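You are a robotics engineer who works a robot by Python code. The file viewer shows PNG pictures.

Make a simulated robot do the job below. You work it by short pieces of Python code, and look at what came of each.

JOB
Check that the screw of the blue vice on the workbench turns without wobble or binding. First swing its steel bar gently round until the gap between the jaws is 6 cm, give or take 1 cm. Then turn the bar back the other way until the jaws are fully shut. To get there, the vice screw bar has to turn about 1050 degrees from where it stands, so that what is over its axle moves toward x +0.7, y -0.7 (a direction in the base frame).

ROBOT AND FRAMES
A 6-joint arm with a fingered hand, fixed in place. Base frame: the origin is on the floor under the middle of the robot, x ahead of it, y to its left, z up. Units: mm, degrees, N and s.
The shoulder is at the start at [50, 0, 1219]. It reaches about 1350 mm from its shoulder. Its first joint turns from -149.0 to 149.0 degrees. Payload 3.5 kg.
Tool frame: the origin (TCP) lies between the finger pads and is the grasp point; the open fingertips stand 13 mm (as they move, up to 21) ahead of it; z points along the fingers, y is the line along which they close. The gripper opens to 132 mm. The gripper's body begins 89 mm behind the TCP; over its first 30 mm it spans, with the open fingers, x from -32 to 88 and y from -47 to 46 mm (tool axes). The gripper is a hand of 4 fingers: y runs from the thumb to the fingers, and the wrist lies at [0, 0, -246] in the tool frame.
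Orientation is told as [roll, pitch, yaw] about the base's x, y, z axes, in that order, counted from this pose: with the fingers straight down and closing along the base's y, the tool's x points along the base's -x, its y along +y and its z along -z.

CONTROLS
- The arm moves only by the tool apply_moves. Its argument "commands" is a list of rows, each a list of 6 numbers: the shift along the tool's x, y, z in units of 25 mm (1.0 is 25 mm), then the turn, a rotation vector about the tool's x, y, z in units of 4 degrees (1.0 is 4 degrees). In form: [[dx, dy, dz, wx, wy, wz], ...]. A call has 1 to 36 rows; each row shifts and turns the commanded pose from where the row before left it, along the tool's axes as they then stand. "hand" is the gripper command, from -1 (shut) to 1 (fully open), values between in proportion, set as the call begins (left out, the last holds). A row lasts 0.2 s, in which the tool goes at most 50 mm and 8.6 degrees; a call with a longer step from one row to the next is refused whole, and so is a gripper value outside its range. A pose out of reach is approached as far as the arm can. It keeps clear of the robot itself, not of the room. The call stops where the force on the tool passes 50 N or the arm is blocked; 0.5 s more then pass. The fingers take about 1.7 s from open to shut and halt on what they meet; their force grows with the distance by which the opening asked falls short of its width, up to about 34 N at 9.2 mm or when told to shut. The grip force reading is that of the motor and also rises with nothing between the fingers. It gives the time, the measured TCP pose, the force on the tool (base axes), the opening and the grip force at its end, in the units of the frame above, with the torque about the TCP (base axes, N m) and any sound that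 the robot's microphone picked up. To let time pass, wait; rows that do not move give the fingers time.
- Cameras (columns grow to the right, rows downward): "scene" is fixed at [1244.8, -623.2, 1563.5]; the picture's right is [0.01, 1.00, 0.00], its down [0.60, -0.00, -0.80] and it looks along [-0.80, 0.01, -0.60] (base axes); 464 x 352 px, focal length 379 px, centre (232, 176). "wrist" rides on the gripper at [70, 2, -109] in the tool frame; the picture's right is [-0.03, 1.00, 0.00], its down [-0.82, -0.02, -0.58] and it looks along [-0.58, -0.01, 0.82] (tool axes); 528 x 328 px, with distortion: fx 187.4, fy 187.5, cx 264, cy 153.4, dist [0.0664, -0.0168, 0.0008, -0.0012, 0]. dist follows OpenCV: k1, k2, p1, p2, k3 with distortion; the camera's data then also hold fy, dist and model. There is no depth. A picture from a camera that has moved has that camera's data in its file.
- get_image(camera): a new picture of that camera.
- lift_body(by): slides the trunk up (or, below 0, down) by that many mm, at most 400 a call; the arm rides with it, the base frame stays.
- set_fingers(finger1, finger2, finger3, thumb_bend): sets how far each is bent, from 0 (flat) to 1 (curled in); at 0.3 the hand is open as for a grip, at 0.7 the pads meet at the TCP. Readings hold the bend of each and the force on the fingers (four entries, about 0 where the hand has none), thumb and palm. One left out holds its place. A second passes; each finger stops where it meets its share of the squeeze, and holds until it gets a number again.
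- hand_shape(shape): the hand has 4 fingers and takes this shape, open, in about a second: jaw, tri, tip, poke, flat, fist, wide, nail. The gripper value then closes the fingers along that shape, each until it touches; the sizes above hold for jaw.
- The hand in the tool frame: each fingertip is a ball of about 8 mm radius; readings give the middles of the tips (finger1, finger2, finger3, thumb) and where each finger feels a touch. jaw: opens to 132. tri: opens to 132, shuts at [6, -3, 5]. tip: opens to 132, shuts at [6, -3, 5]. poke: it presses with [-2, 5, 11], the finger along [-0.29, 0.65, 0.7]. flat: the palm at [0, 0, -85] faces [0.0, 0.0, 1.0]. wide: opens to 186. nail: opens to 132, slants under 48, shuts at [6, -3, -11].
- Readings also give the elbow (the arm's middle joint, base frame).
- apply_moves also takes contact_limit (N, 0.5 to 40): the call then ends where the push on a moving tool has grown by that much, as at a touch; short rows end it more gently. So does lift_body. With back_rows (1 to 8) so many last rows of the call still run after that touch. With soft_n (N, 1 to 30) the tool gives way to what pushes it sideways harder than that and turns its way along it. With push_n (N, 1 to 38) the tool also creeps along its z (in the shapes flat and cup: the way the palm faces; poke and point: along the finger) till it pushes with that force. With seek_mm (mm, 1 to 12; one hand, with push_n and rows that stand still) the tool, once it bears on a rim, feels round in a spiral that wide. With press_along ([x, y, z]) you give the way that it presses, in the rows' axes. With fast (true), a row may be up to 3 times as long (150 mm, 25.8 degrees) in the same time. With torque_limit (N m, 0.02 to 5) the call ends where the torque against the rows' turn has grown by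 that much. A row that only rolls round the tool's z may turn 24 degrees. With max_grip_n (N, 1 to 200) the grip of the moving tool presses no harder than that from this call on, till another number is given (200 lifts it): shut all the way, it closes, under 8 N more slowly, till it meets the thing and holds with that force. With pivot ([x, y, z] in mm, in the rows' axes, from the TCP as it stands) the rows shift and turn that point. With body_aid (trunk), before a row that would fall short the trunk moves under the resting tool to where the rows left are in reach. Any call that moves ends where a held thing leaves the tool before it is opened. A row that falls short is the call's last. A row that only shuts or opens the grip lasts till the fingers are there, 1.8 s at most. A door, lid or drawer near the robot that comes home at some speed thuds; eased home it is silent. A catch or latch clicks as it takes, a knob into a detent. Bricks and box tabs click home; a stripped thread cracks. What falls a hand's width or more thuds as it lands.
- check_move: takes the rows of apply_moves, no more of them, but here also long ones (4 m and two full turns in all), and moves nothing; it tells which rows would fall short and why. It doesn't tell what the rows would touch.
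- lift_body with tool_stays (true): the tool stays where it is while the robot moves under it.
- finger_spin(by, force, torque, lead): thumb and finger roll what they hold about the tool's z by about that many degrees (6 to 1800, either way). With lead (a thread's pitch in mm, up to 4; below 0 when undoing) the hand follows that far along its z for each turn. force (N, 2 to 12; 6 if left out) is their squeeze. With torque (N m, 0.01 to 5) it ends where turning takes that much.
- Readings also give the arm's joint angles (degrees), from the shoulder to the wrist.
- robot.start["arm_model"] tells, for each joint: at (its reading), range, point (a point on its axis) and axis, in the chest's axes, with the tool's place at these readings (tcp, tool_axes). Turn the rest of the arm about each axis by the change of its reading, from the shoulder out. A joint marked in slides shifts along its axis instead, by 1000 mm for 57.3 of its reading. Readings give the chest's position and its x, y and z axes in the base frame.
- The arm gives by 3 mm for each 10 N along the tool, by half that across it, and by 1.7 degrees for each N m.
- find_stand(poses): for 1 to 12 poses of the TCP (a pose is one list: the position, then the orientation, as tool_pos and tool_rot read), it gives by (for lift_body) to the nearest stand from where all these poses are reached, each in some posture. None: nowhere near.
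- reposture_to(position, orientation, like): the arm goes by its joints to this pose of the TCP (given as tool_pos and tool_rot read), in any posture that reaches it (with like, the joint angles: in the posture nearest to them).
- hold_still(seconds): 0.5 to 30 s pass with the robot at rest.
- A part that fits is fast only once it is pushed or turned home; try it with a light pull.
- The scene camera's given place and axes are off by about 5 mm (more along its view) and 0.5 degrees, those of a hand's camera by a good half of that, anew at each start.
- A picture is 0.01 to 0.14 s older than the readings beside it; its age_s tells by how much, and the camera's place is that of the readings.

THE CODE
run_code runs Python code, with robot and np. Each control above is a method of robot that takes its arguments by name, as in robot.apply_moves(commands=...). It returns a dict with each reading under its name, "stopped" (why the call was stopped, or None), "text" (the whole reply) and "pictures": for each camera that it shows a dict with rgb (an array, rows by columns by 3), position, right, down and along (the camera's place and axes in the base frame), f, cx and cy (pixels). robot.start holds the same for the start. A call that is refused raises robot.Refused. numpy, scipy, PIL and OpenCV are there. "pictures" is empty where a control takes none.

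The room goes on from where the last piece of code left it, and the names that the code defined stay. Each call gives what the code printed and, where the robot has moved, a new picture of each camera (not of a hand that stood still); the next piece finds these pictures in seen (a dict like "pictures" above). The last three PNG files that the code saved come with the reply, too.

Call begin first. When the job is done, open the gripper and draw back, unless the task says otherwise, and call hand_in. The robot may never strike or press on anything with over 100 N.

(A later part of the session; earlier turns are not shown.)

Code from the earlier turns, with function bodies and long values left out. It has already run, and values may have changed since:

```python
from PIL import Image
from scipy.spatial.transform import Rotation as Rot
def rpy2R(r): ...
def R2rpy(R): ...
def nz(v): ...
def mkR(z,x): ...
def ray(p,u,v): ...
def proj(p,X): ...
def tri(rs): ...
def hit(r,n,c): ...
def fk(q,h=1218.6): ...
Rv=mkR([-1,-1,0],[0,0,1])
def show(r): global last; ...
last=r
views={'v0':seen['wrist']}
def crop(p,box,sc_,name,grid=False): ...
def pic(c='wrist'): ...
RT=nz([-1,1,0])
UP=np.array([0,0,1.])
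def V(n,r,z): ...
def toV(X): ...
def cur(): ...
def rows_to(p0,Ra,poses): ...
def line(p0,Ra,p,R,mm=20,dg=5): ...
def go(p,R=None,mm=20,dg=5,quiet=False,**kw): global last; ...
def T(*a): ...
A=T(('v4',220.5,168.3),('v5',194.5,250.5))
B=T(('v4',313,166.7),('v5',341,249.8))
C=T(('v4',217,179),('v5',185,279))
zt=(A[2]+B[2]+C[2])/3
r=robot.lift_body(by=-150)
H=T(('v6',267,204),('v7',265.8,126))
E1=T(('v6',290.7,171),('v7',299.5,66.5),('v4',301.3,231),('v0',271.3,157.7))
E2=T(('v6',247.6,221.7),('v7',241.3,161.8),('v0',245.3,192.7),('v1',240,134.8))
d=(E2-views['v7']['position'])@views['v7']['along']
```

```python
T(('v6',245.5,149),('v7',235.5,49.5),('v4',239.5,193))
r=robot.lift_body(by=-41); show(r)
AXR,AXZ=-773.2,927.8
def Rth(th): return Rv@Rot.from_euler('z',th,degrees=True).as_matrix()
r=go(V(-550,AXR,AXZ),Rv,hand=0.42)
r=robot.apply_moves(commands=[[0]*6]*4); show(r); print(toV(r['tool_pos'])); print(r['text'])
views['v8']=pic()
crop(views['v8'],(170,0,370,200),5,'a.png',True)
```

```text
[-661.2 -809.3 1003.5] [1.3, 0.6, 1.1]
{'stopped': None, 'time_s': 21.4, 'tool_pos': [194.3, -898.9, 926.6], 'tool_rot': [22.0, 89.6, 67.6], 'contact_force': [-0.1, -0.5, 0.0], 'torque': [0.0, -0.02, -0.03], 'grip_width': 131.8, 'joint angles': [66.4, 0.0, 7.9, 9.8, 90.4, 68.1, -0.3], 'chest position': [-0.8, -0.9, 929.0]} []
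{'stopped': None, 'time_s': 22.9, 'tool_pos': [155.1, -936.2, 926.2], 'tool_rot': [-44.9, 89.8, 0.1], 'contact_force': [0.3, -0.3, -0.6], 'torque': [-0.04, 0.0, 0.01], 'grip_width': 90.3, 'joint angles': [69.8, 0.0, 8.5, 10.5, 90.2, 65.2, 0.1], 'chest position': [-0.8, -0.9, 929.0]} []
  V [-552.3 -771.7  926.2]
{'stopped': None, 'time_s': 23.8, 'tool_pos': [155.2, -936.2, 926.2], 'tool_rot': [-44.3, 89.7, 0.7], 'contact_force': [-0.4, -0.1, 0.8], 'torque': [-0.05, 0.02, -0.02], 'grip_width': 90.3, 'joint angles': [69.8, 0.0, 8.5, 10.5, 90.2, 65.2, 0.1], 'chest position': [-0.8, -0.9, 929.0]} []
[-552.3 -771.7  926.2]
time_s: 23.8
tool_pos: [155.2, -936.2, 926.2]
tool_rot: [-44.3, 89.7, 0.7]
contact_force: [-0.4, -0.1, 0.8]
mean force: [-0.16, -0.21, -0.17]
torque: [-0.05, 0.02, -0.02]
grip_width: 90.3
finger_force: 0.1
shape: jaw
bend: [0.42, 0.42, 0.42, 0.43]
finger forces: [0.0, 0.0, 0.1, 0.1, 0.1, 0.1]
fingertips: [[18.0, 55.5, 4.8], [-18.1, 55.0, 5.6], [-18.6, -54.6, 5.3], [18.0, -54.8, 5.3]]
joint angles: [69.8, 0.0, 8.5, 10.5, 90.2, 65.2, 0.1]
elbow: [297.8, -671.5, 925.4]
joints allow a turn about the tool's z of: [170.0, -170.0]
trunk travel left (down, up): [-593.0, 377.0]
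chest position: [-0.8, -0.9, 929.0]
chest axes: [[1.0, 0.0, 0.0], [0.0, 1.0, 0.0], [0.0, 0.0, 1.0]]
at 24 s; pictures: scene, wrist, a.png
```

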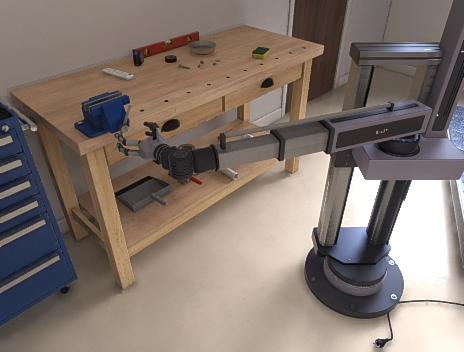

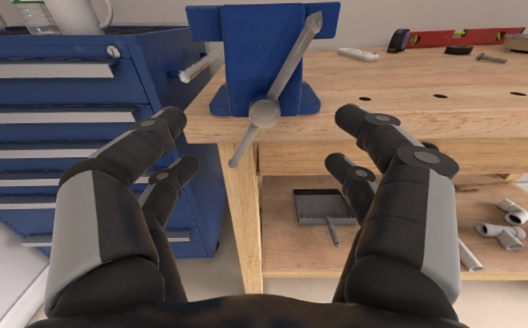

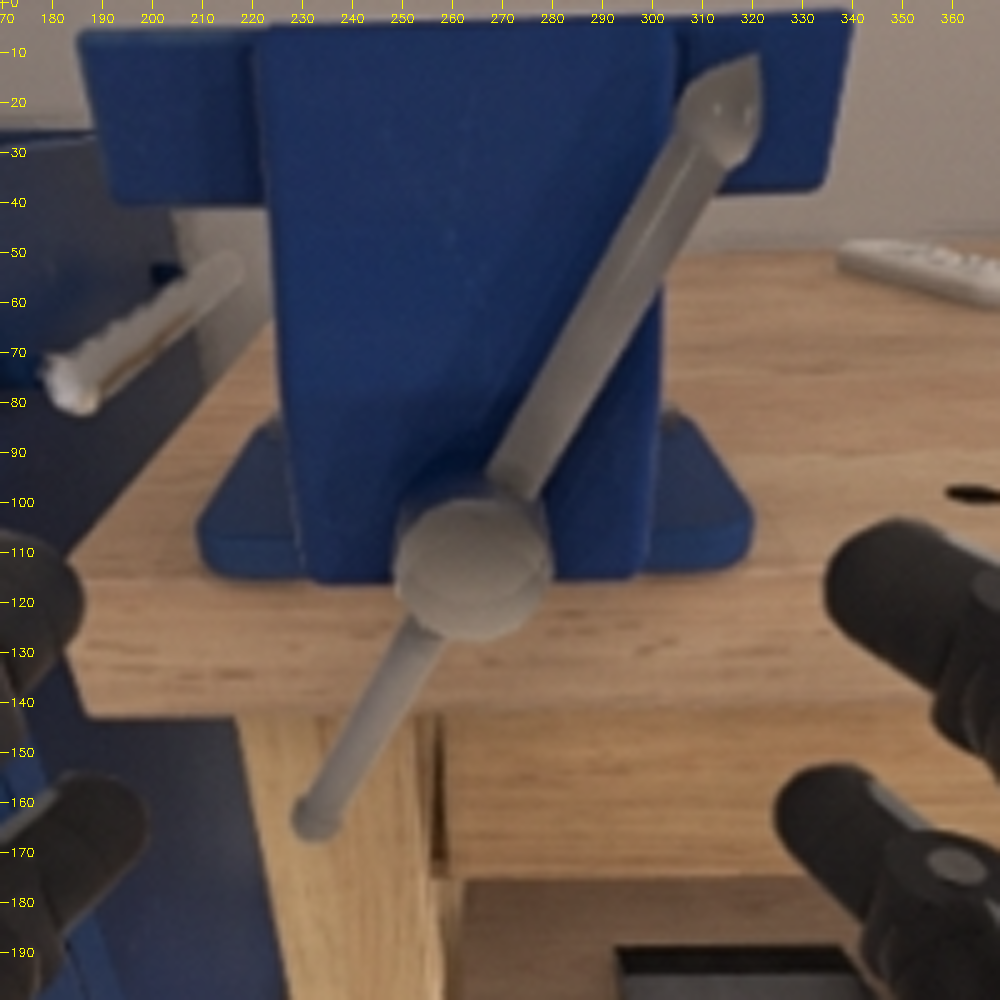

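```python
def theta(r=None):
    r=r or last
    Q=Rv.T@rpy2R(r['tool_rot']); return float(np.degrees(np.arctan2(Q[1,0],Q[0,0])))
def roll(dth,step=12,dn=0,**kw):
    global last
    n=int(np.ceil(abs(dth)/step))
    r=robot.apply_moves(commands=[[0,0,-dn/25/n,0,0,dth/4/n]]*n,**kw); last=r; return r
def st(r=None,tag=''):
    r=r or last
    R=rpy2R(r['tool_rot']); F=np.array(r['contact_force']); Tq=np.array(r['torque'])
    extra=[l for l in r['text'].split('\n') if l.split(':')[0] not in known]
    print(tag,'t',r['time_s'],'V',toV(r['tool_pos']),'th %.1f'%theta(r),'F',toV(F),'Tz %.2f'%(Tq@R[:,2]),'ff',r['finger forces'],'stop',r['stopped'],extra)
known={l.split(':')[0] for l in last['text'].split('\n')}
roll(90); st(); views['r90']=pic()
roll(75); st(); views['r165']=pic()
ims=[]
for k in ['v8','r90','r165']:
    u,v=proj(views[k],V(-603,AXR,AXZ))[0]; print(k,u,v)
    ims.append(crop(views[k],(235,85,295,145),8,None,True))
Image.fromarray(np.hstack(ims)).save('a.png')
```

```text
t 25.8 V [-551.  -772.6  928.3] th 90.3 F [ 0.5 -0.1 -0.4] Tz -0.01 ff [0.0, 0.0, 0.0, 0.0, 0.0, 0.0] stop None []
 t 27.6 V [-551.1 -773.   928.3] th 165.1 F [ 0.1 -0.5 -0.2] Tz 0.01 ff [0.1, 0.1, 0.1, 0.1, 0.0, 0.1] stop None []
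v8 261.7498148014267 112.58765692258535
r90 263.69237293164645 116.030311737707
r165 265.20251336763687 114.39564257201769
at 28 s; pictures: scene, wrist, a.png
```

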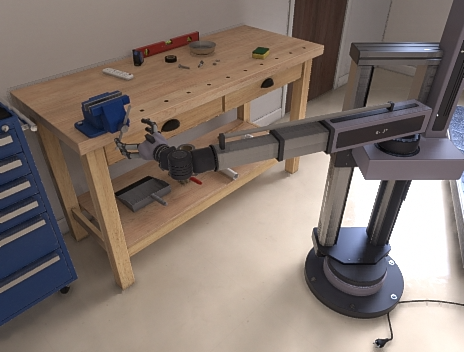

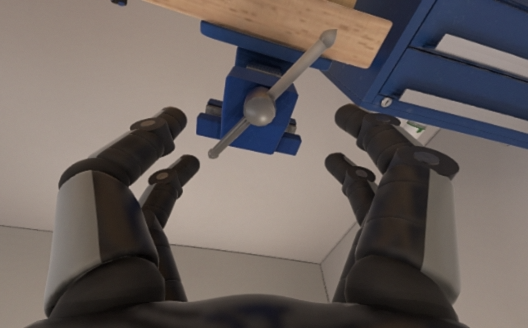

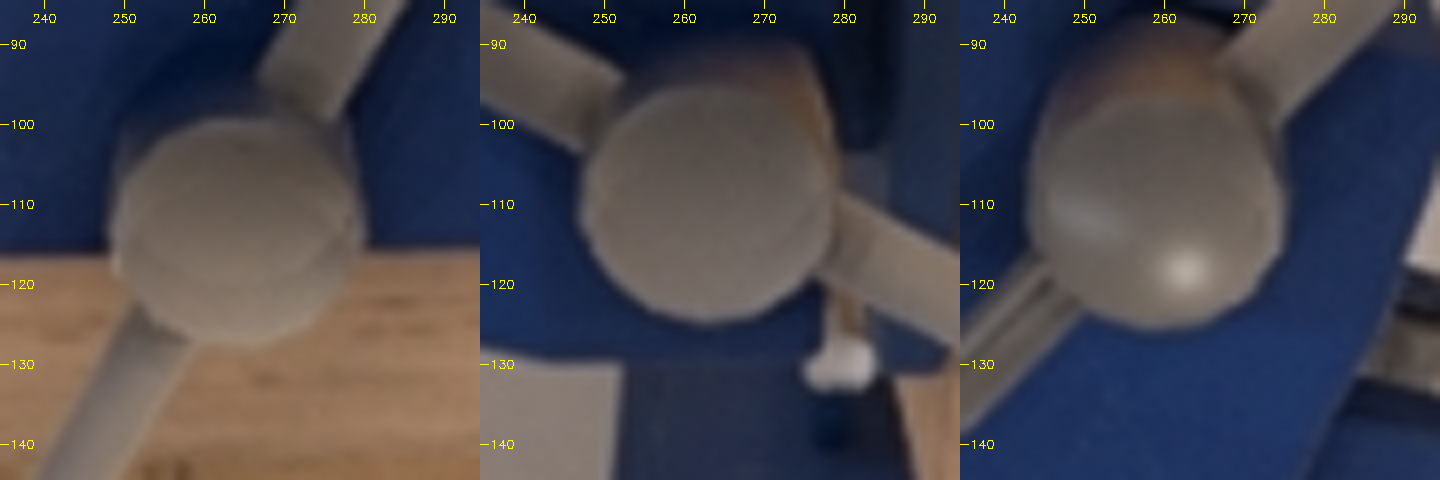

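```python
H=T(('v8',264.3,113.6),('r90',262.8,110.1),('r165',259,111.3))
H=T(('v8',264.3,113.6),('r90',262.8,110.1),('r165',259,111.3),('v6',267,204),('v7',265.8,126))
print(proj(views['r90'],E1),proj(views['r90'],E2),proj(views['r165'],E1),proj(views['r165'],E2))
crop(views['r90'],(150,20,380,190),5,'a.png',True)
crop(views['r165'],(170,10,370,180),5,'b.png',True)
```

```text
[-604.4 -768.7  927.2] [2.4, 1.4, 1.7]
[-603.9 -770.5  926.9] [0.6, 2.9, 3.4, 3.0, 2.4]
[[184.38478531  69.0031318 ]] [[324.80959609 143.63523559]] [[218.95868777 154.8688834 ]] [[332.14890463  44.33729267]]
at 28 s; pictures: a.png, b.png
```

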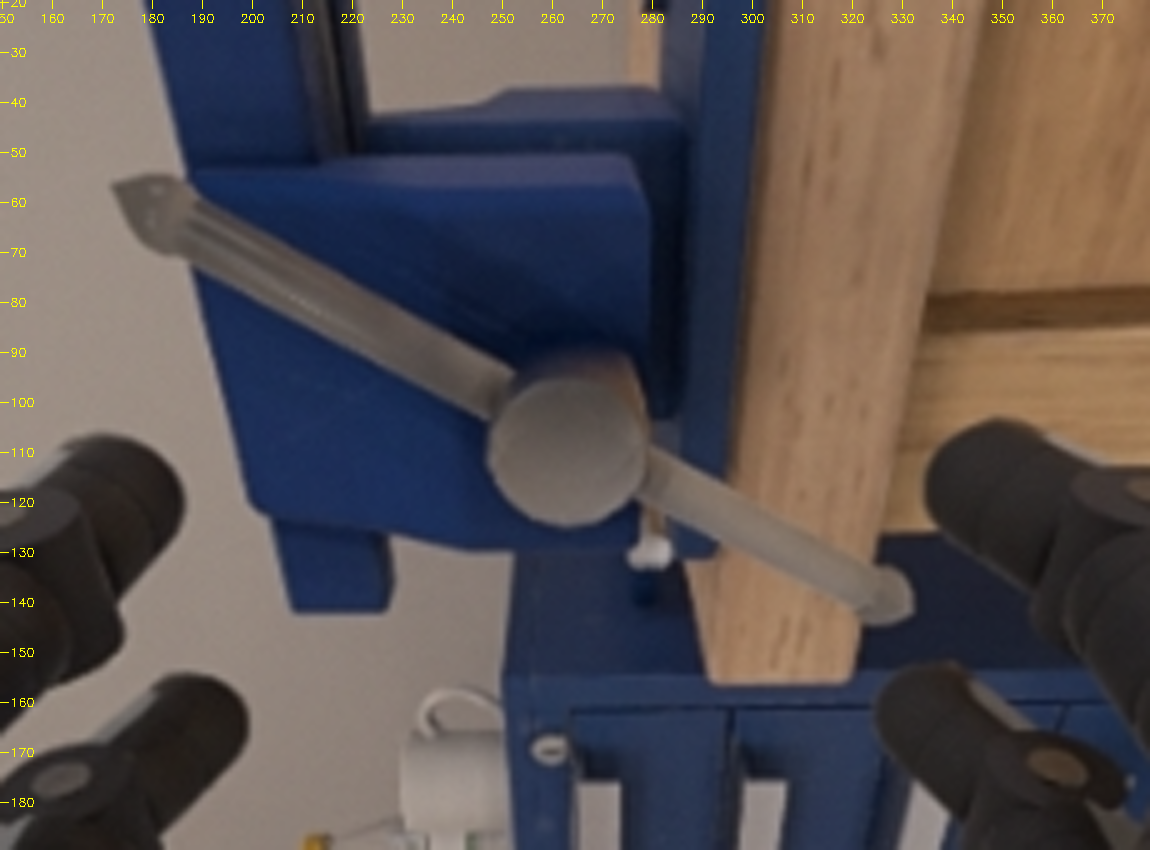

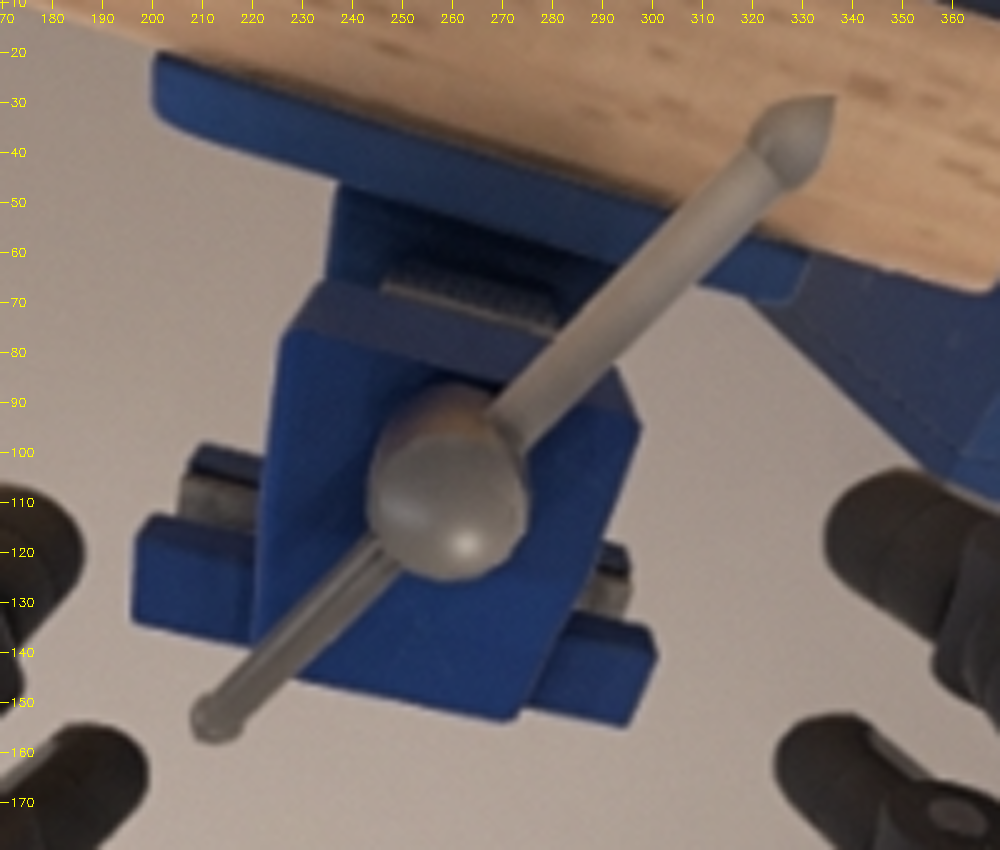

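```python
from scipy.optimize import least_squares
obs={'H':[('v8',264.3,113.6),('r90',262.8,110.1),('r165',259,111.3),('v6',267,204),('v7',265.8,126),('v0',257.5,179),('v1',254.3,111)],
'E1':[('v6',290.7,171),('v7',299.5,66.5),('v4',301.3,231),('v8',313.5,24),('r90',181.5,62.5),('r165',213,153),('v0',271.3,157.7)],
'E2':[('v6',247.6,221.7),('v7',241.3,161.8),('v8',232.7,163),('r90',326,138.5),('r165',327.7,39.5),('v0',245.3,192.7),('v1',240,134.8)],
'A':[('v4',220.5,168.3),('v5',194.5,250.5)],'B':[('v4',313,166.7),('v5',341,249.8)],'C':[('v4',217,179),('v5',185,279)],
'FL':[('v6',248.5,196.3),('v7',241.3,126),('v4',243.5,251.5),('v8',231.5,116.5),('r165',297.5,95)],
'FR':[('v6',285.5,196.3),('v7',291,126),('v8',298,115.5),('r165',226,77)],
'BC':[('v6',211.7,181.3),('v7',197,123),('v4',199,221),('v8',183,111.5)]}
def corr(p,c):
    Rc=np.c_[p['right'],p['down'],p['along']]; R2=Rc@Rot.from_rotvec(np.radians(c[:3])).as_matrix()
    q=dict(p); q['position']=p['position']+Rc@c[3:6]; q['right'],q['down'],q['along']=R2.T; return q
names=list(obs)
x0=np.r_[np.zeros(6),np.concatenate([tri([ray(views[k],u,v) for k,u,v in obs[n]])[0] for n in names])]
def res(x):
    o=list(x[:3]/0.35*0.6)+list(x[3:6]/3*0.6)
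    for i,n in enumerate(names):
        for k,u,v in obs[n]: o+=list(proj(corr(views[k],x[:6]),x[6+3*i:9+3*i])[0]-[u,v])
    return np.array(o)
sol=least_squares(res,x0); CC=sol.x[:6]; print(CC.round(2),np.sqrt(np.mean(sol.fun**2)))
P={n:sol.x[6+3*i:9+3*i] for i,n in enumerate(names)}
for n in names: print(n,toV(P[n]))
d=P['E1']-P['E2'];print('mid',toV((P['E1']+P['E2'])/2),np.linalg.norm(d),np.degrees(np.arctan2(d@RT,d[2])))
```

```text
[-0.2   0.45 -0.52  1.06  0.38 -1.44] 0.6989437335720804
H [-602.5 -768.9  926.2]
E1 [-613.1 -731.2  991.8]
E2 [-612.9 -807.5  860.5]
A [-706.7 -839.5 1007.4]
B [-705.6 -699.9 1008.7]
C [-682.6 -839.7 1008.3]
FL [-631.5 -805.   911.3]
FR [-629.6 -733.   911.6]
BC [-704.2 -893.8  882.9]
mid [-613.  -769.3  926.1] 151.81870858352644 30.19352048319927
at 28 s; pictures: none, as the robot has not moved
```

```python
AXR,AXZ=-769.2,926.2
def shift(d,mm=10,**kw):
    global last
    R=cur()[1]; d=R.T@np.array(d,float); n=int(max(1,np.ceil(np.linalg.norm(d)/mm)))
    r=robot.apply_moves(commands=[[*map(float,d/25/n),0,0,0]]*n,**kw); last=r; return r
shift(V(-30,3.5,0)); st()
shift(V(-616-toV(last['tool_pos'])[0],0,0),mm=5,contact_limit=4); st()
```

```text
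t 28.7 V [-580.4 -769.9  928.8] th 165.1 F [-0.2 -0.2  0.2] Tz -0.01 ff [0.0, 0.1, 0.0, 0.0, 0.0, 0.0] stop None []
 t 30.6 V [-615.7 -768.8  927.7] th 165.1 F [-0.7 -1.  -0.2] Tz -0.01 ff [0.0, 0.0, 0.0, 0.0, 0.0, 0.0] stop None []
at 31 s; pictures: scene, wrist
```

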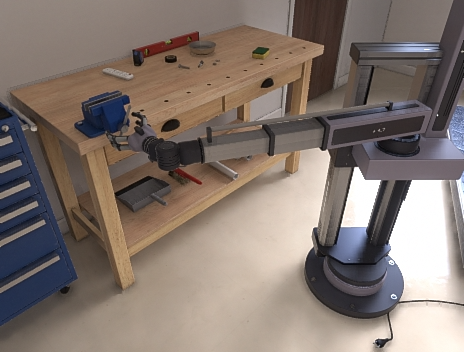

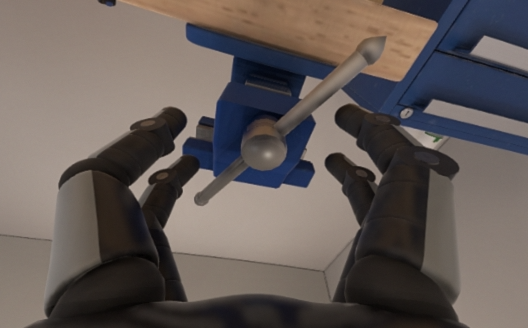

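```python
PITCH=12.86
for i in range(5):
    roll(-8,step=2,dn=(PITCH*8/360 if i>1 else 0),torque_limit=1.0); st()
    if last['stopped']: break
print(last['text'])
```

```text
t 31.9 V [-615.4 -768.8  927.8] th 157.1 F [-0.1  0.1  0.1] Tz 0.00 ff [0.0, 0.0, 0.1, 0.1, 0.0, 0.1] stop None []
 t 32.9 V [-615.7 -769.   927.9] th 149.0 F [ 0.7  0.6 -0.8] Tz 0.07 ff [0.4, 0.0, 0.8, 0.0, 0.0, 0.0] stop None ['touch: [[25.4, 51.9, 2.1], -, [-24.0, -53.1, 1.9], -]']
 t 34.1 V [-614.  -768.6  927.7] th 141.3 F [-0.8 -2.1  0.1] Tz 0.09 ff [2.0, 0.1, 0.2, 0.0, 0.1, 0.1] stop None ['touch: [[23.8, 53.1, 2.7], -, -, -]']
 t 35.2 V [-615.5 -770.   927.7] th 133.4 F [-1.3 -1.1 -0.1] Tz 0.08 ff [1.3, 0.0, 0.2, 0.1, 0.0, 0.1] stop None ['touch: [[23.2, 52.9, 3.4], -, -, -]']
 t 36.5 V [-615.2 -770.3  927.5] th 125.3 F [-0.6 -1.1  0.2] Tz 0.08 ff [1.5, 0.0, 0.5, 0.0, 0.0, 0.1] stop None ['touch: [[24.4, 51.9, 4.4], -, [-25.2, -50.5, 3.7], -]']
time_s: 36.5
tool_pos: [109.7, -979.7, 927.5]
tool_rot: [-89.8, -35.3, -45.3]
contact_force: [0.3, -1.2, 0.2]
torque: [-0.04, -0.08, 0.04]
grip_width: 94.4
finger_force: 0.0
shape: jaw
bend: [0.42, 0.42, 0.42, 0.42]
finger forces: [1.5, 0.0, 0.5, 0.0, 0.0, 0.1]
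fingertips: [[18.9, 54.3, 6.2], [-18.1, 55.0, 5.6], [-18.6, -54.6, 5.3], [18.0, -54.8, 5.3]]
touch: [[24.4, 51.9, 4.4], -, [-25.2, -50.5, 3.7], -]
joint angles: [73.8, 0.0, 9.4, 11.1, 90.2, 61.4, 125.2]
elbow: [256.2, -709.6, 925.9]
joints allow a turn about the tool's z of: [40.0, -290.0]
trunk travel left (down, up): [-593.0, 377.0]
chest position: [-0.8, -0.9, 929.0]
chest axes: [[1.0, 0.0, 0.0], [0.0, 1.0, 0.0], [0.0, 0.0, 1.0]]
at 36 s; pictures: scene, wrist
```

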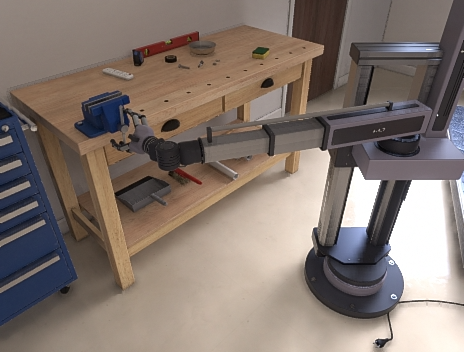

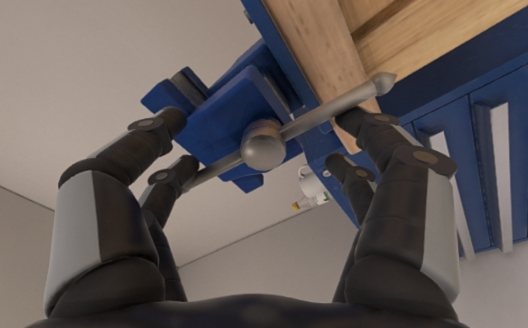

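```python
shift(V(-3,0,0),contact_limit=5); st()
for i in range(5):
    roll(-43,step=5,dn=PITCH*43/360,torque_limit=0.8); st()
    if last['stopped']: break
```

```text
t 37.0 V [-617.6 -769.3  927.1] th 125.3 F [-0.3  0.8 -0.1] Tz 0.04 ff [0.8, 0.0, 0.2, 0.0, 0.0, 0.1] stop None ['touch: [[24.4, 51.8, 0.8], -, -, -]']
 t 39.2 V [-616.7 -769.3  927.8] th 82.2 F [-1.3 -0.8 -0.9] Tz 0.01 ff [1.4, 0.0, 0.0, 0.0, 0.0, 0.0] stop None ['touch: [[25.1, 50.8, 3.6], -, -, -]']
 t 41.4 V [-613.8 -769.3  928.2] th 39.2 F [ 0.6  0.7 -1.4] Tz 0.11 ff [1.3, 0.1, 0.0, 0.0, 0.0, 0.1] stop None ['touch: [[23.9, 50.5, 6.1], -, -, -]']
 t 43.7 V [-612.6 -768.3  926.2] th -3.9 F [-0.2 -0.4 -0.5] Tz 0.09 ff [1.0, 0.0, 0.5, 0.1, 0.0, 0.0] stop None ['touch: [[24.4, 51.2, 7.2], -, [-24.0, -52.1, 6.3], -]']
 t 46.0 V [-612.1 -769.3  928.1] th -46.8 F [ 0.3 -0.6 -0.3] Tz 0.09 ff [0.3, 0.0, 1.0, 0.0, 0.0, 0.0] stop None ['touch: [[25.6, 51.8, 7.8], -, [-24.5, -51.0, 8.5], -]']
 t 48.2 V [-610.4 -768.4  928.1] th -89.7 F [ 0.6 -1.8 -0.8] Tz 0.10 ff [0.0, 0.1, 2.0, 0.0, 0.0, 0.0] stop None ['touch: [-, -, [-22.5, -54.6, 10.9], -]']
at 48 s; pictures: scene, wrist
```

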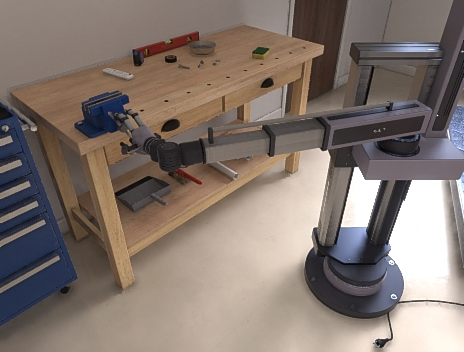

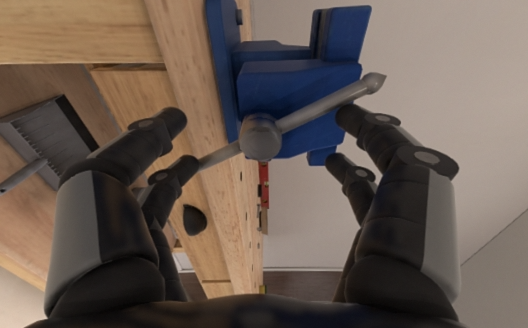

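```python
views['s1']=seen['wrist']
roll(12,step=4); st()
shift(V(-551-toV(last['tool_pos'])[0],0,0),mm=15); st()
roll(-90-theta()); st(); views['q-90']=pic()
roll(90); st(); views['q0']=pic()
roll(90); st(); views['q90']=pic()
Image.fromarray(np.vstack([np.hstack([crop(views[k],(160,0,370,200),3,None,True) for k in ['v8','r90']]),np.hstack([crop(views[k],(160,0,370,200),3,None,True) for k in ['q0','q90']])])).save('a.png')
crop(views['q-90'],(160,0,370,200),5,'b.png',True)
```

```text
t 49.2 V [-609.2 -769.6  927.1] th -77.8 F [-0.1 -0.6  0.2] Tz 0.00 ff [0.1, 0.1, 0.0, 0.0, 0.0, 0.0] stop None []
 t 50.4 V [-553.4 -768.6  927.1] th -77.9 F [ 0.1 -0.4 -0.1] Tz -0.03 ff [0.1, 0.0, 0.0, 0.0, 0.1, 0.0] stop None []
 t 51.1 V [-553.  -768.7  927.3] th -89.9 F [-0.5  0.2 -0.1] Tz -0.04 ff [0.0, 0.0, 0.1, 0.1, 0.0, 0.0] stop None []
 t 53.3 V [-550.8 -768.4  928.7] th -0.1 F [ 0.9 -0.4  0.1] Tz -0.01 ff [0.0, 0.1, 0.0, 0.0, 0.1, 0.1] stop None []
 t 55.3 V [-550.6 -769.   928.6] th 90.1 F [-0.1  0.   0. ] Tz 0.01 ff [0.0, 0.0, 0.0, 0.1, 0.1, 0.0] stop None []
at 55 s; pictures: scene, wrist, a.png, b.png
```

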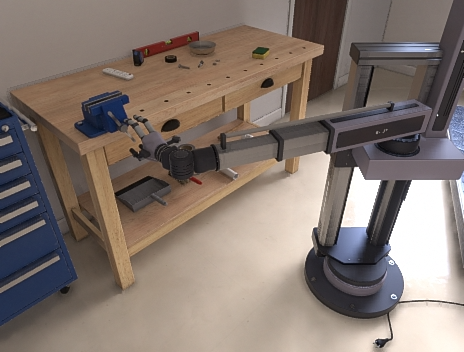

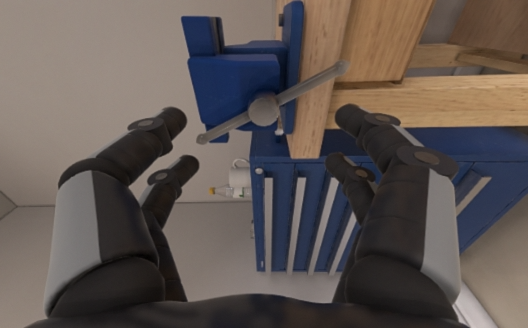

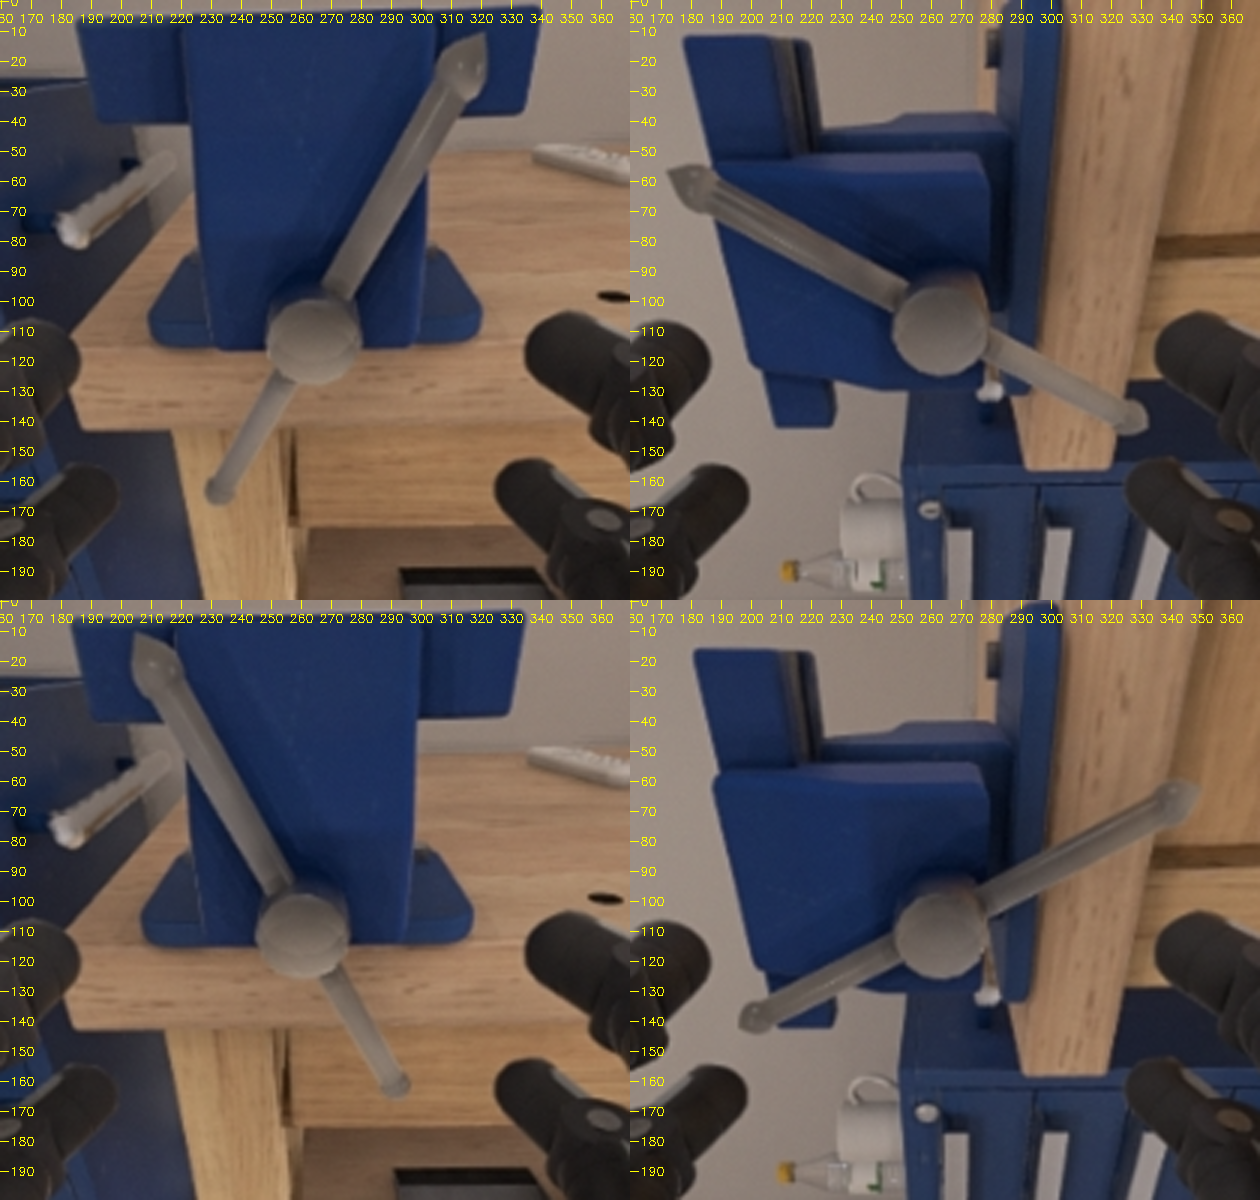

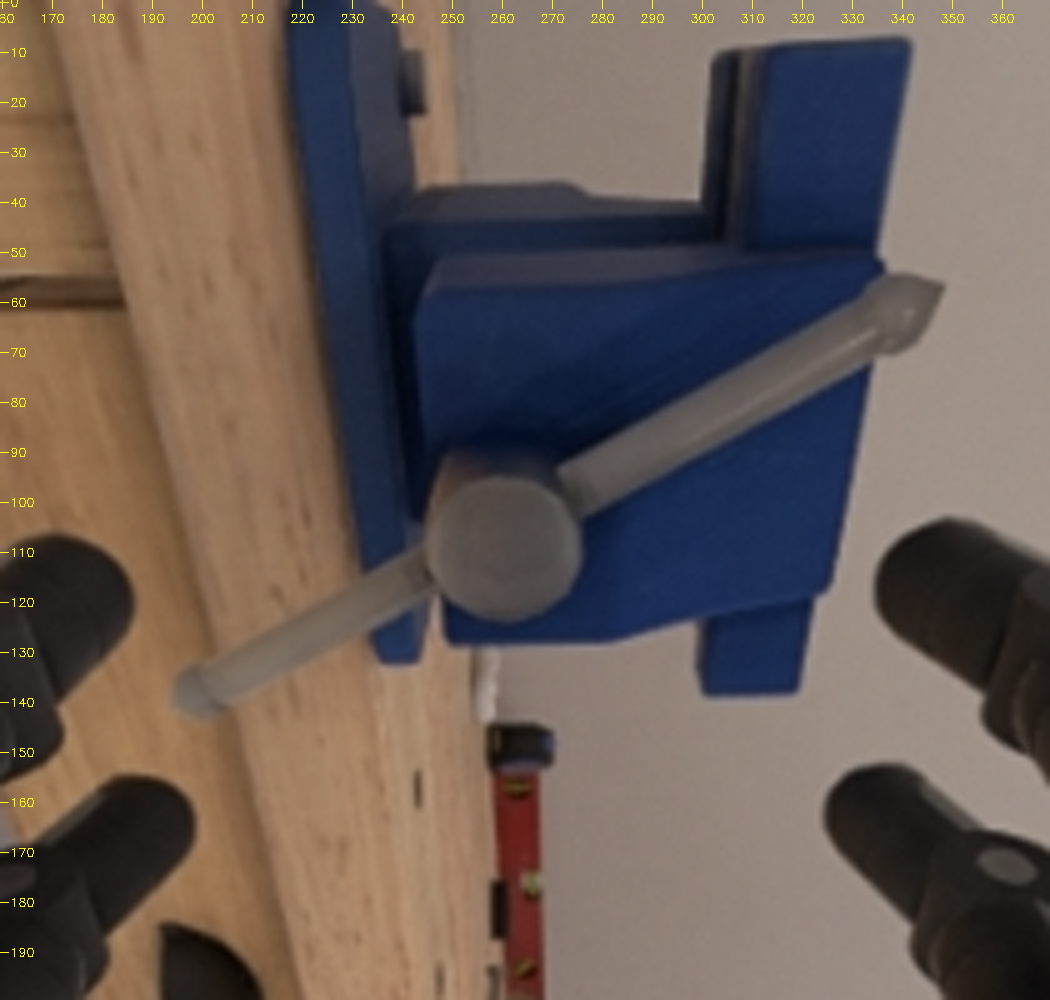

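```python
def TC(*a):
    X,e=tri([ray(corr(views[k] if isinstance(k,str) else k,CC),u,v) for k,u,v in a]); print(toV(X),e); return X
TC(('q0',260.7,111.7),('q90',263.3,111.3),('q-90',260.3,109))
a=TC(('q0',211.5,23.5),('q90',201.7,138.7),('q-90',339,62))
b=TC(('q0',291.5,160.7),('q90',341,67),('q-90',199.5,138))
d=a-b;print('mid',toV((a+b)/2),np.linalg.norm(d),np.degrees(np.arctan2(d@RT,d[2])))
roll(-theta()); st()
def gapview(tag,n=-680):
    global last
    n0=toV(last['tool_pos'])[0]
    last=robot.lift_body(by=190); 
    shift(V(n-toV(last['tool_pos'])[0],0,0),mm=20); st()
    views[tag]=pic()
    shift(V(n0-toV(last['tool_pos'])[0],0,0),mm=20)
    last=robot.lift_body(by=-190); st()
gapview('g1')
crop(views['g1'],(185,170,345,290),7,'a.png',True)
```

```text
[-608.1 -770.5  926.1] [1.4, 1.4, 0.6]
[-618.6 -806.3  993.9] [0.8, 0.6, 0.5]
[-616.1 -735.2  859.5] [2.0, 2.0, 0.7]
mid [-617.4 -770.7  926.7] 152.08913011109988 -27.875496821601672
 t 57.3 V [-550.4 -769.2  929.4] th -0.4 F [-0.4 -0.4  0.2] Tz -0.03 ff [0.0, 0.0, 0.0, 0.1, 0.0, 0.0] stop None []
 t 62.2 V [-679.7 -767.8 1118.2] th -0.4 F [0.2 0.5 0.6] Tz 0.00 ff [0.0, 0.0, 0.0, 0.1, 0.0, 0.1] stop None []
 t 67.2 V [-550.1 -768.3  929. ] th -0.2 F [-0.8 -0.6 -0.8] Tz 0.01 ff [0.0, 0.0, 0.1, 0.0, 0.0, 0.0] stop None []
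at 67 s; pictures: scene, wrist, a.png
```

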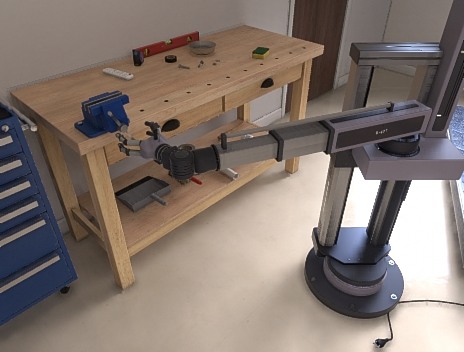

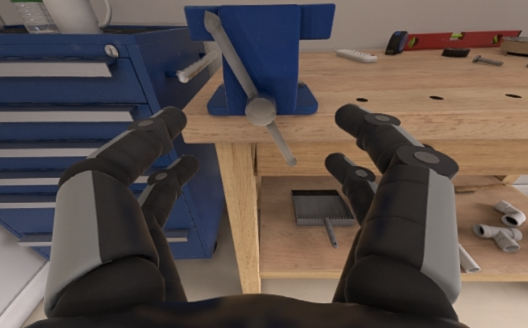

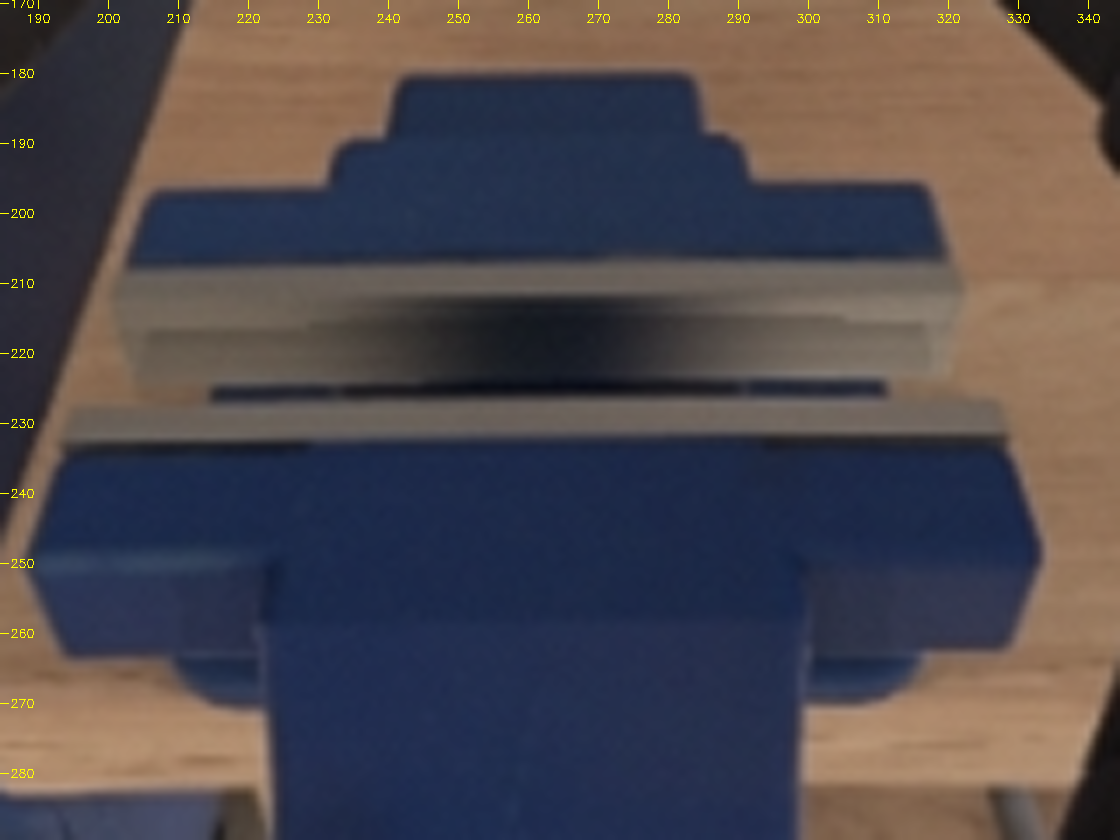

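```python
ZT=1008.2
def nline(k,u,v): return toV(hit(ray(corr(views[k],CC),u,v),UP,ZT))[0]
print('start',[nline('v5',267,v) for v in (243.3,250,277,285.3)])
print('start',[nline('v4',267,v) for v in (164.3,167.5,177.7,181)])
print('now',[nline('g1',262,v) for v in (206.8,211.6,226.3,232)])
print(views['g1']['rgb'][203:236,258:266].mean(1).round().astype(int).tolist())
```

```text
start [np.float64(-712.0), np.float64(-705.5), np.float64(-682.9), np.float64(-677.0)]
start [np.float64(-713.1), np.float64(-705.5), np.float64(-683.3), np.float64(-676.8)]
now [np.float64(-712.6), np.float64(-705.9), np.float64(-687.5), np.float64(-681.0)]
[[34, 48, 76], [36, 49, 76], [35, 45, 70], [40, 45, 62], [70, 69, 76], [98, 92, 90], [102, 94, 87], [103, 94, 87], [100, 94, 90], [56, 53, 54], [29, 30, 36], [27, 30, 36], [22, 25, 32], [21, 25, 32], [22, 26, 33], [22, 26, 33], [22, 27, 34], [23, 27, 35], [23, 28, 35], [24, 28, 37], [24, 28, 38], [17, 21, 31], [13, 14, 23], [46, 43, 47], [94, 88, 85], [106, 97, 91], [105, 96, 88], [105, 96, 90], [98, 91, 91], [64, 64, 74], [34, 40, 63], [28, 40, 69], [28, 41, 72]]
at 67 s; pictures: none, as the robot has not moved
```

```python
S=dict(beta=-207.9,barn=-617.6,pitch=7.4)   # beta: cumulative bar angle, clockwise from up; started at 30.2
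OFF=29.0; AXR=-769.5
log=[]
def touchz(r):
    t=r.get('touch') or []
    return [x[2] for x in t if isinstance(x,(list,tuple,np.ndarray))]
def to_n(n,**kw):
    p=toV(last['tool_pos']); dr=AXR-p[1]
    return shift(V(n-p[0],dr if abs(dr)>1.2 else 0,0),**kw)
def stroke(dirn,amount=None,th_end=None,tl=0.6,step=6,chunk=60,verbose=False,retract=True):
    thc=(S['beta']-90-OFF*dirn)%180
    cands=[t for t in (thc-360,thc-180,thc,thc+180) if abs(t-15*dirn)<=166]
    thc=min(cands) if dirn>0 else max(cands)
    if th_end is None: th_end=thc+dirn*amount
    assert abs(th_end)<=167,(thc,th_end)
    assert toV(last['tool_pos'])[0]>S['barn']+24
    d=thc-15*dirn-theta()
    if abs(d)>.5: roll(d,step=16)
    to_n(S['barn']-5,mm=5,contact_limit=4)
    if verbose or last['stopped']: st(tag='in')
    if last['stopped']: return False
    roll(15*dirn,step=3,torque_limit=tl)
    if last['stopped']: st(tag='touch'); return False
    tot=th_end-thc; n=int(np.ceil(abs(tot)/chunk)); b0=S['beta']; n0=S['barn']; rec=[]
    for i in range(1,n+1):
        tgt=thc+tot*i/n; nt=n0+(tgt-thc)/360*S['pitch']-5
        roll(tgt-theta(),step=step,dn=float(np.clip(nt-toV(last['tool_pos'])[0],-3,3)),torque_limit=tl)
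        S['beta']=b0+theta()-thc; S['barn']=n0+(theta()-thc)/360*S['pitch']
        Tz=float(np.array(last['torque'])@cur()[1][:,2]); tz=touchz(last)
        rec.append((round(Tz,2),round(float(np.linalg.norm(last['contact_force'])),1),tz)); log.append((S['beta'],Tz,last['contact_force'],tz))
        if verbose or last['stopped']: st(tag='turn')
        if last['stopped']: return False
        if (not tz) or min(tz)>8 or max(tz)<-9: st(tag='odd touch'); return False
    print('beta %.0f barn %.1f'%(S['beta'],S['barn']),rec,toV(last['tool_pos']))
    if retract: release(dirn)
    return True
def release(dirn):
    roll(-7*dirn,step=3.5)
    to_n(S['barn']+32,mm=10)
    if last['stopped']: st(tag='out')
last=robot.lift_body(by=-2); st()
to_n(S['barn']+32,mm=10); st()
ok=stroke(+1,th_end=90,verbose=True)
if ok: ok=stroke(+1,th_end=90,verbose=True)
print(ok,S)
```

```text
t 67.7 V [-551.  -768.8  925. ] th -0.3 F [ 0.4 -0.1  0.2] Tz 0.02 ff [0.0, 0.0, 0.0, 0.0, 0.1, 0.1] stop None []
 t 68.9 V [-585.2 -768.5  925.7] th -0.3 F [-0.1 -0.1 -0.3] Tz 0.02 ff [0.0, 0.0, 0.0, 0.0, 0.1, 0.0] stop None []
in t 73.3 V [-621.7 -768.6  925.2] th -161.7 F [-0.9  0.6  0.5] Tz -0.01 ff [0.1, 0.1, 0.0, 0.0, 0.1, 0.1] stop None []
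turn t 77.0 V [-622.7 -767.4  925.4] th -87.6 F [-0.1 -0.7 -0.1] Tz -0.08 ff [0.0, 1.2, 0.1, 0.0, 0.0, 0.1] stop None ['touch: [-, [-23.6, 52.7, -2.2], -, -]']
turn t 79.3 V [-620.6 -767.4  925.7] th -28.7 F [-0.6 -0.3  1. ] Tz -0.04 ff [0.1, 1.4, 0.0, 0.0, 0.1, 0.0] stop None ['touch: [-, [-23.4, 52.3, 0.2], -, -]']
turn t 81.8 V [-618.  -768.8  924.9] th 30.8 F [ 0.1 -0.8 -0.9] Tz -0.08 ff [0.0, 0.5, 0.1, 0.0, 1.1, 0.1] stop None ['touch: [-, [-25.8, 51.6, 1.6], -, [24.2, -51.7, 1.2]]']
turn t 84.2 V [-618.2 -768.4  925.2] th 89.9 F [-0.3 -1.6  0.4] Tz -0.11 ff [0.1, 0.0, 0.0, 0.1, 1.6, 0.0] stop None ['touch: [-, -, -, [24.1, -52.0, -0.6]]']
beta 29 barn -612.7 [(-0.08, 0.7, [-2.2]), (-0.04, 1.2, [0.2]), (-0.08, 1.2, [1.6, 1.2]), (-0.11, 1.6, [-0.6])] [-618.2 -768.4  925.2]
in t 91.0 V [-619.1 -768.1  926.4] th -105.2 F [-0.2 -0.4  0.2] Tz 0.02 ff [0.0, 0.1, 0.0, 0.0, 0.1, 0.0] stop None []
turn t 94.3 V [-617.8 -768.7  925.2] th -45.0 F [-0.9 -0.5  1.4] Tz -0.09 ff [0.0, 1.4, 0.1, 0.0, 0.1, 0.0] stop None ['touch: [-, [-23.7, 52.4, 1.2], -, -]']
turn t 96.3 V [-615.5 -769.8  925.6] th -0.4 F [-1.3  0.1  0.4] Tz -0.09 ff [0.1, 1.3, 0.0, 0.1, 0.1, 0.0] stop None ['touch: [-, [-23.5, 51.8, 2.2], -, -]']
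turn t 98.4 V [-612.6 -769.6  926. ] th 45.1 F [-0.8 -0.5  0. ] Tz -0.11 ff [0.1, 0.2, 0.0, 0.0, 1.4, 0.1] stop None ['touch: [-, -, -, [25.3, -51.9, 3.4]]']
turn t 100.4 V [-616.  -770.3  924.1] th 90.2 F [-0.3 -1.6  1.1] Tz -0.12 ff [0.0, 0.0, 0.0, 0.0, 1.8, 0.1] stop None ['touch: [-, -, -, [24.3, -51.9, -0.9]]']
beta 209 barn -609.0 [(-0.09, 1.7, [1.2]), (-0.09, 1.3, [2.2]), (-0.11, 0.9, [3.4]), (-0.12, 1.9, [-0.9])] [-616.  -770.3  924.1]
True {'beta': 209.20000761561528, 'barn': -609.0262776212346, 'pitch': 7.4}
at 102 s; pictures: scene, wrist
```

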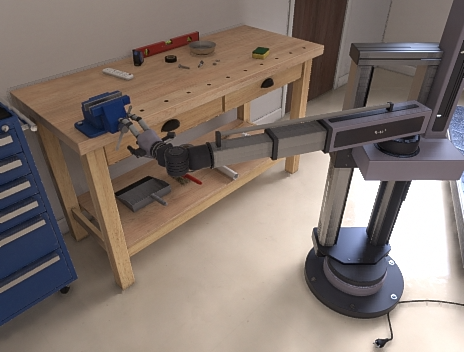

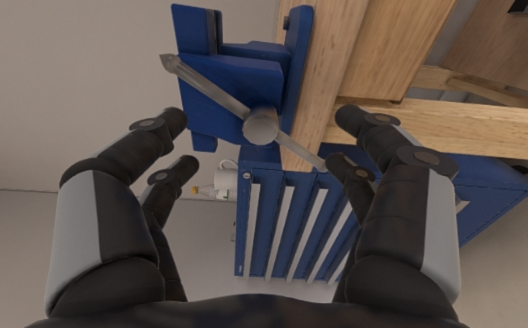

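```python
S['pitch']=6.6; S['barn']=-610
for i in range(4):
    ok=stroke(+1,th_end=90,chunk=61)
    if not ok: break
if ok:
    to_n(S['barn']+60,mm=15); roll(-theta(),step=16); st(); views['f2']=pic()
    gapview('g2')
    crop(views['g2'],(185,170,345,300),7,'a.png',True)
```

```text
beta 389 barn -606.7 [(-0.02, 1.3, [0.5]), (-0.07, 2.3, [-0.1]), (-0.08, 0.9, [-1.2, -1.6])] [-612.2 -770.2  925.5]
beta 569 barn -603.4 [(-0.09, 2.2, [1.5]), (-0.07, 0.9, [-1.4, -0.8]), (-0.12, 1.9, [-1.5])] [-609.  -769.2  924.8]
beta 749 barn -600.1 [(-0.06, 1.1, [-0.1]), (-0.09, 0.7, [1.5, 0.8]), (-0.12, 2.0, [3.7])] [-602.9 -769.1  925.3]
beta 929 barn -596.8 [(-0.03, 0.8, [2.2]), (-0.07, 1.4, [-0.5]), (-0.09, 2.5, [2.4])] [-600.3 -768.1  925.2]
 t 169.4 V [-538.5 -768.3  927.1] th 0.0 F [-0.3 -0.4 -0.7] Tz -0.01 ff [0.0, 0.1, 0.1, 0.0, 0.0, 0.0] stop None []
 t 174.1 V [-680.4 -767.8 1115.8] th 0.1 F [ 1.2 -0.2  0. ] Tz -0.01 ff [0.1, 0.0, 0.0, 0.1, 0.1, 0.1] stop None []
 t 178.7 V [-538.  -768.7  924.6] th 0.2 F [0.1 0.1 0.1] Tz -0.03 ff [0.1, 0.1, 0.0, 0.0, 0.0, 0.0] stop None []
at 179 s; pictures: scene, wrist, a.png
```

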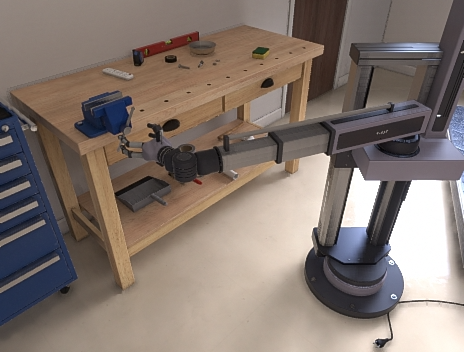

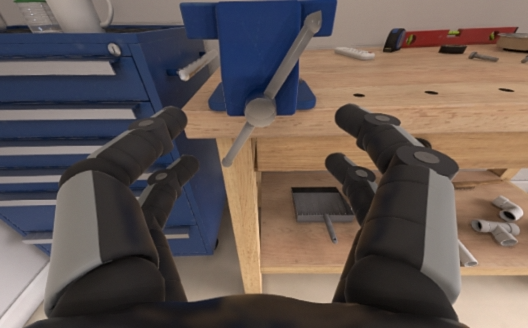

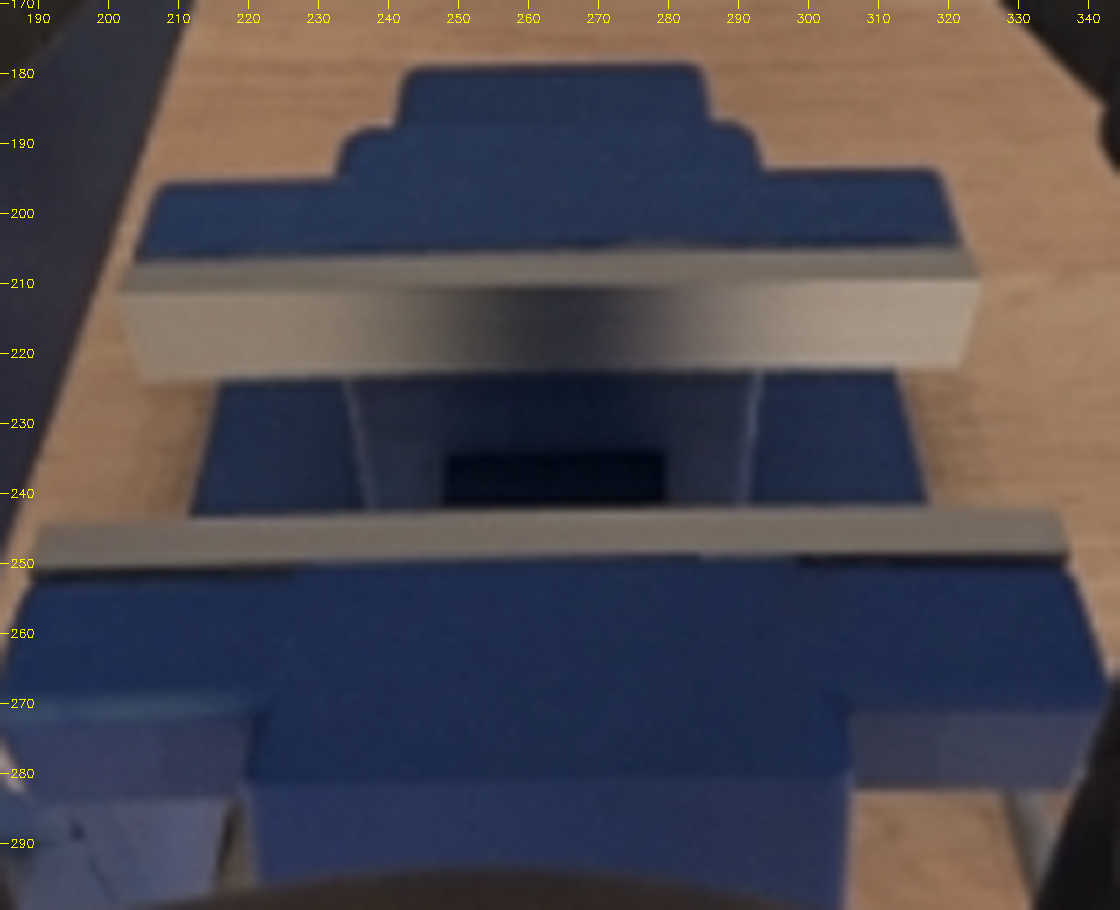

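```python
a=[nline('g2',264,v) for v in (205.4,210.2,242.3,249.3)]; print(a,a[2]-a[1])
for uv in [(201.3,211.5),(324.8,209.2),(190.3,244),(335,242.6)]: print(toV(hit(ray(corr(views['g2'],CC),*uv),UP,ZT)))
g=a[2]-a[1]; print('pitch',(g-22.4)/((929.2-30.2)/360),(g-18.4)/((929.2+207.9)/360))
```

```text
[np.float64(-712.1), np.float64(-705.5), np.float64(-668.5), np.float64(-661.8)] 37.0
[-705.4 -839.1 1008.2]
[-706.2 -699.6 1008.2]
[-668.5 -839.3 1008.2]
[-667.9 -700.5 1008.2]
pitch 5.846496106785318 5.888664145633629
at 179 s; pictures: none, as the robot has not moved
```

```python
S['pitch']=5.9; S['barn']=-598.6
to_n(S['barn']+32,mm=10)
for i in range(4):
    ok=stroke(+1,th_end=90,chunk=61)
    if not ok: break
print(ok,S)
```

```text
beta 1109 barn -595.7 [(-0.09, 2.2, [1.0]), (-0.09, 0.6, [0.3, -1.4]), (-0.12, 1.5, [-3.2])] [-602.2 -769.5  924.4]
beta 1289 barn -592.7 [(-0.04, 0.4, [-0.1]), (-0.1, 1.9, [1.5]), (-0.04, 1.7, [-1.7])] [-597.2 -769.6  923.9]
beta 1469 barn -589.8 [(-0.1, 1.7, [-0.3]), (-0.09, 1.1, [-1.1, -1.0]), (-0.12, 1.8, [-0.2])] [-594.7 -771.4  924.9]
beta 1649 barn -586.8 [(-0.08, 1.6, [-0.8]), (-0.08, 1.4, [-0.7]), (-0.04, 1.5, [0.2])] [-590.6 -770.2  924. ]
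True {'beta': 1648.8999986292088, 'barn': -586.8065556079749, 'pitch': 5.9}
at 242 s; pictures: scene, wrist
```

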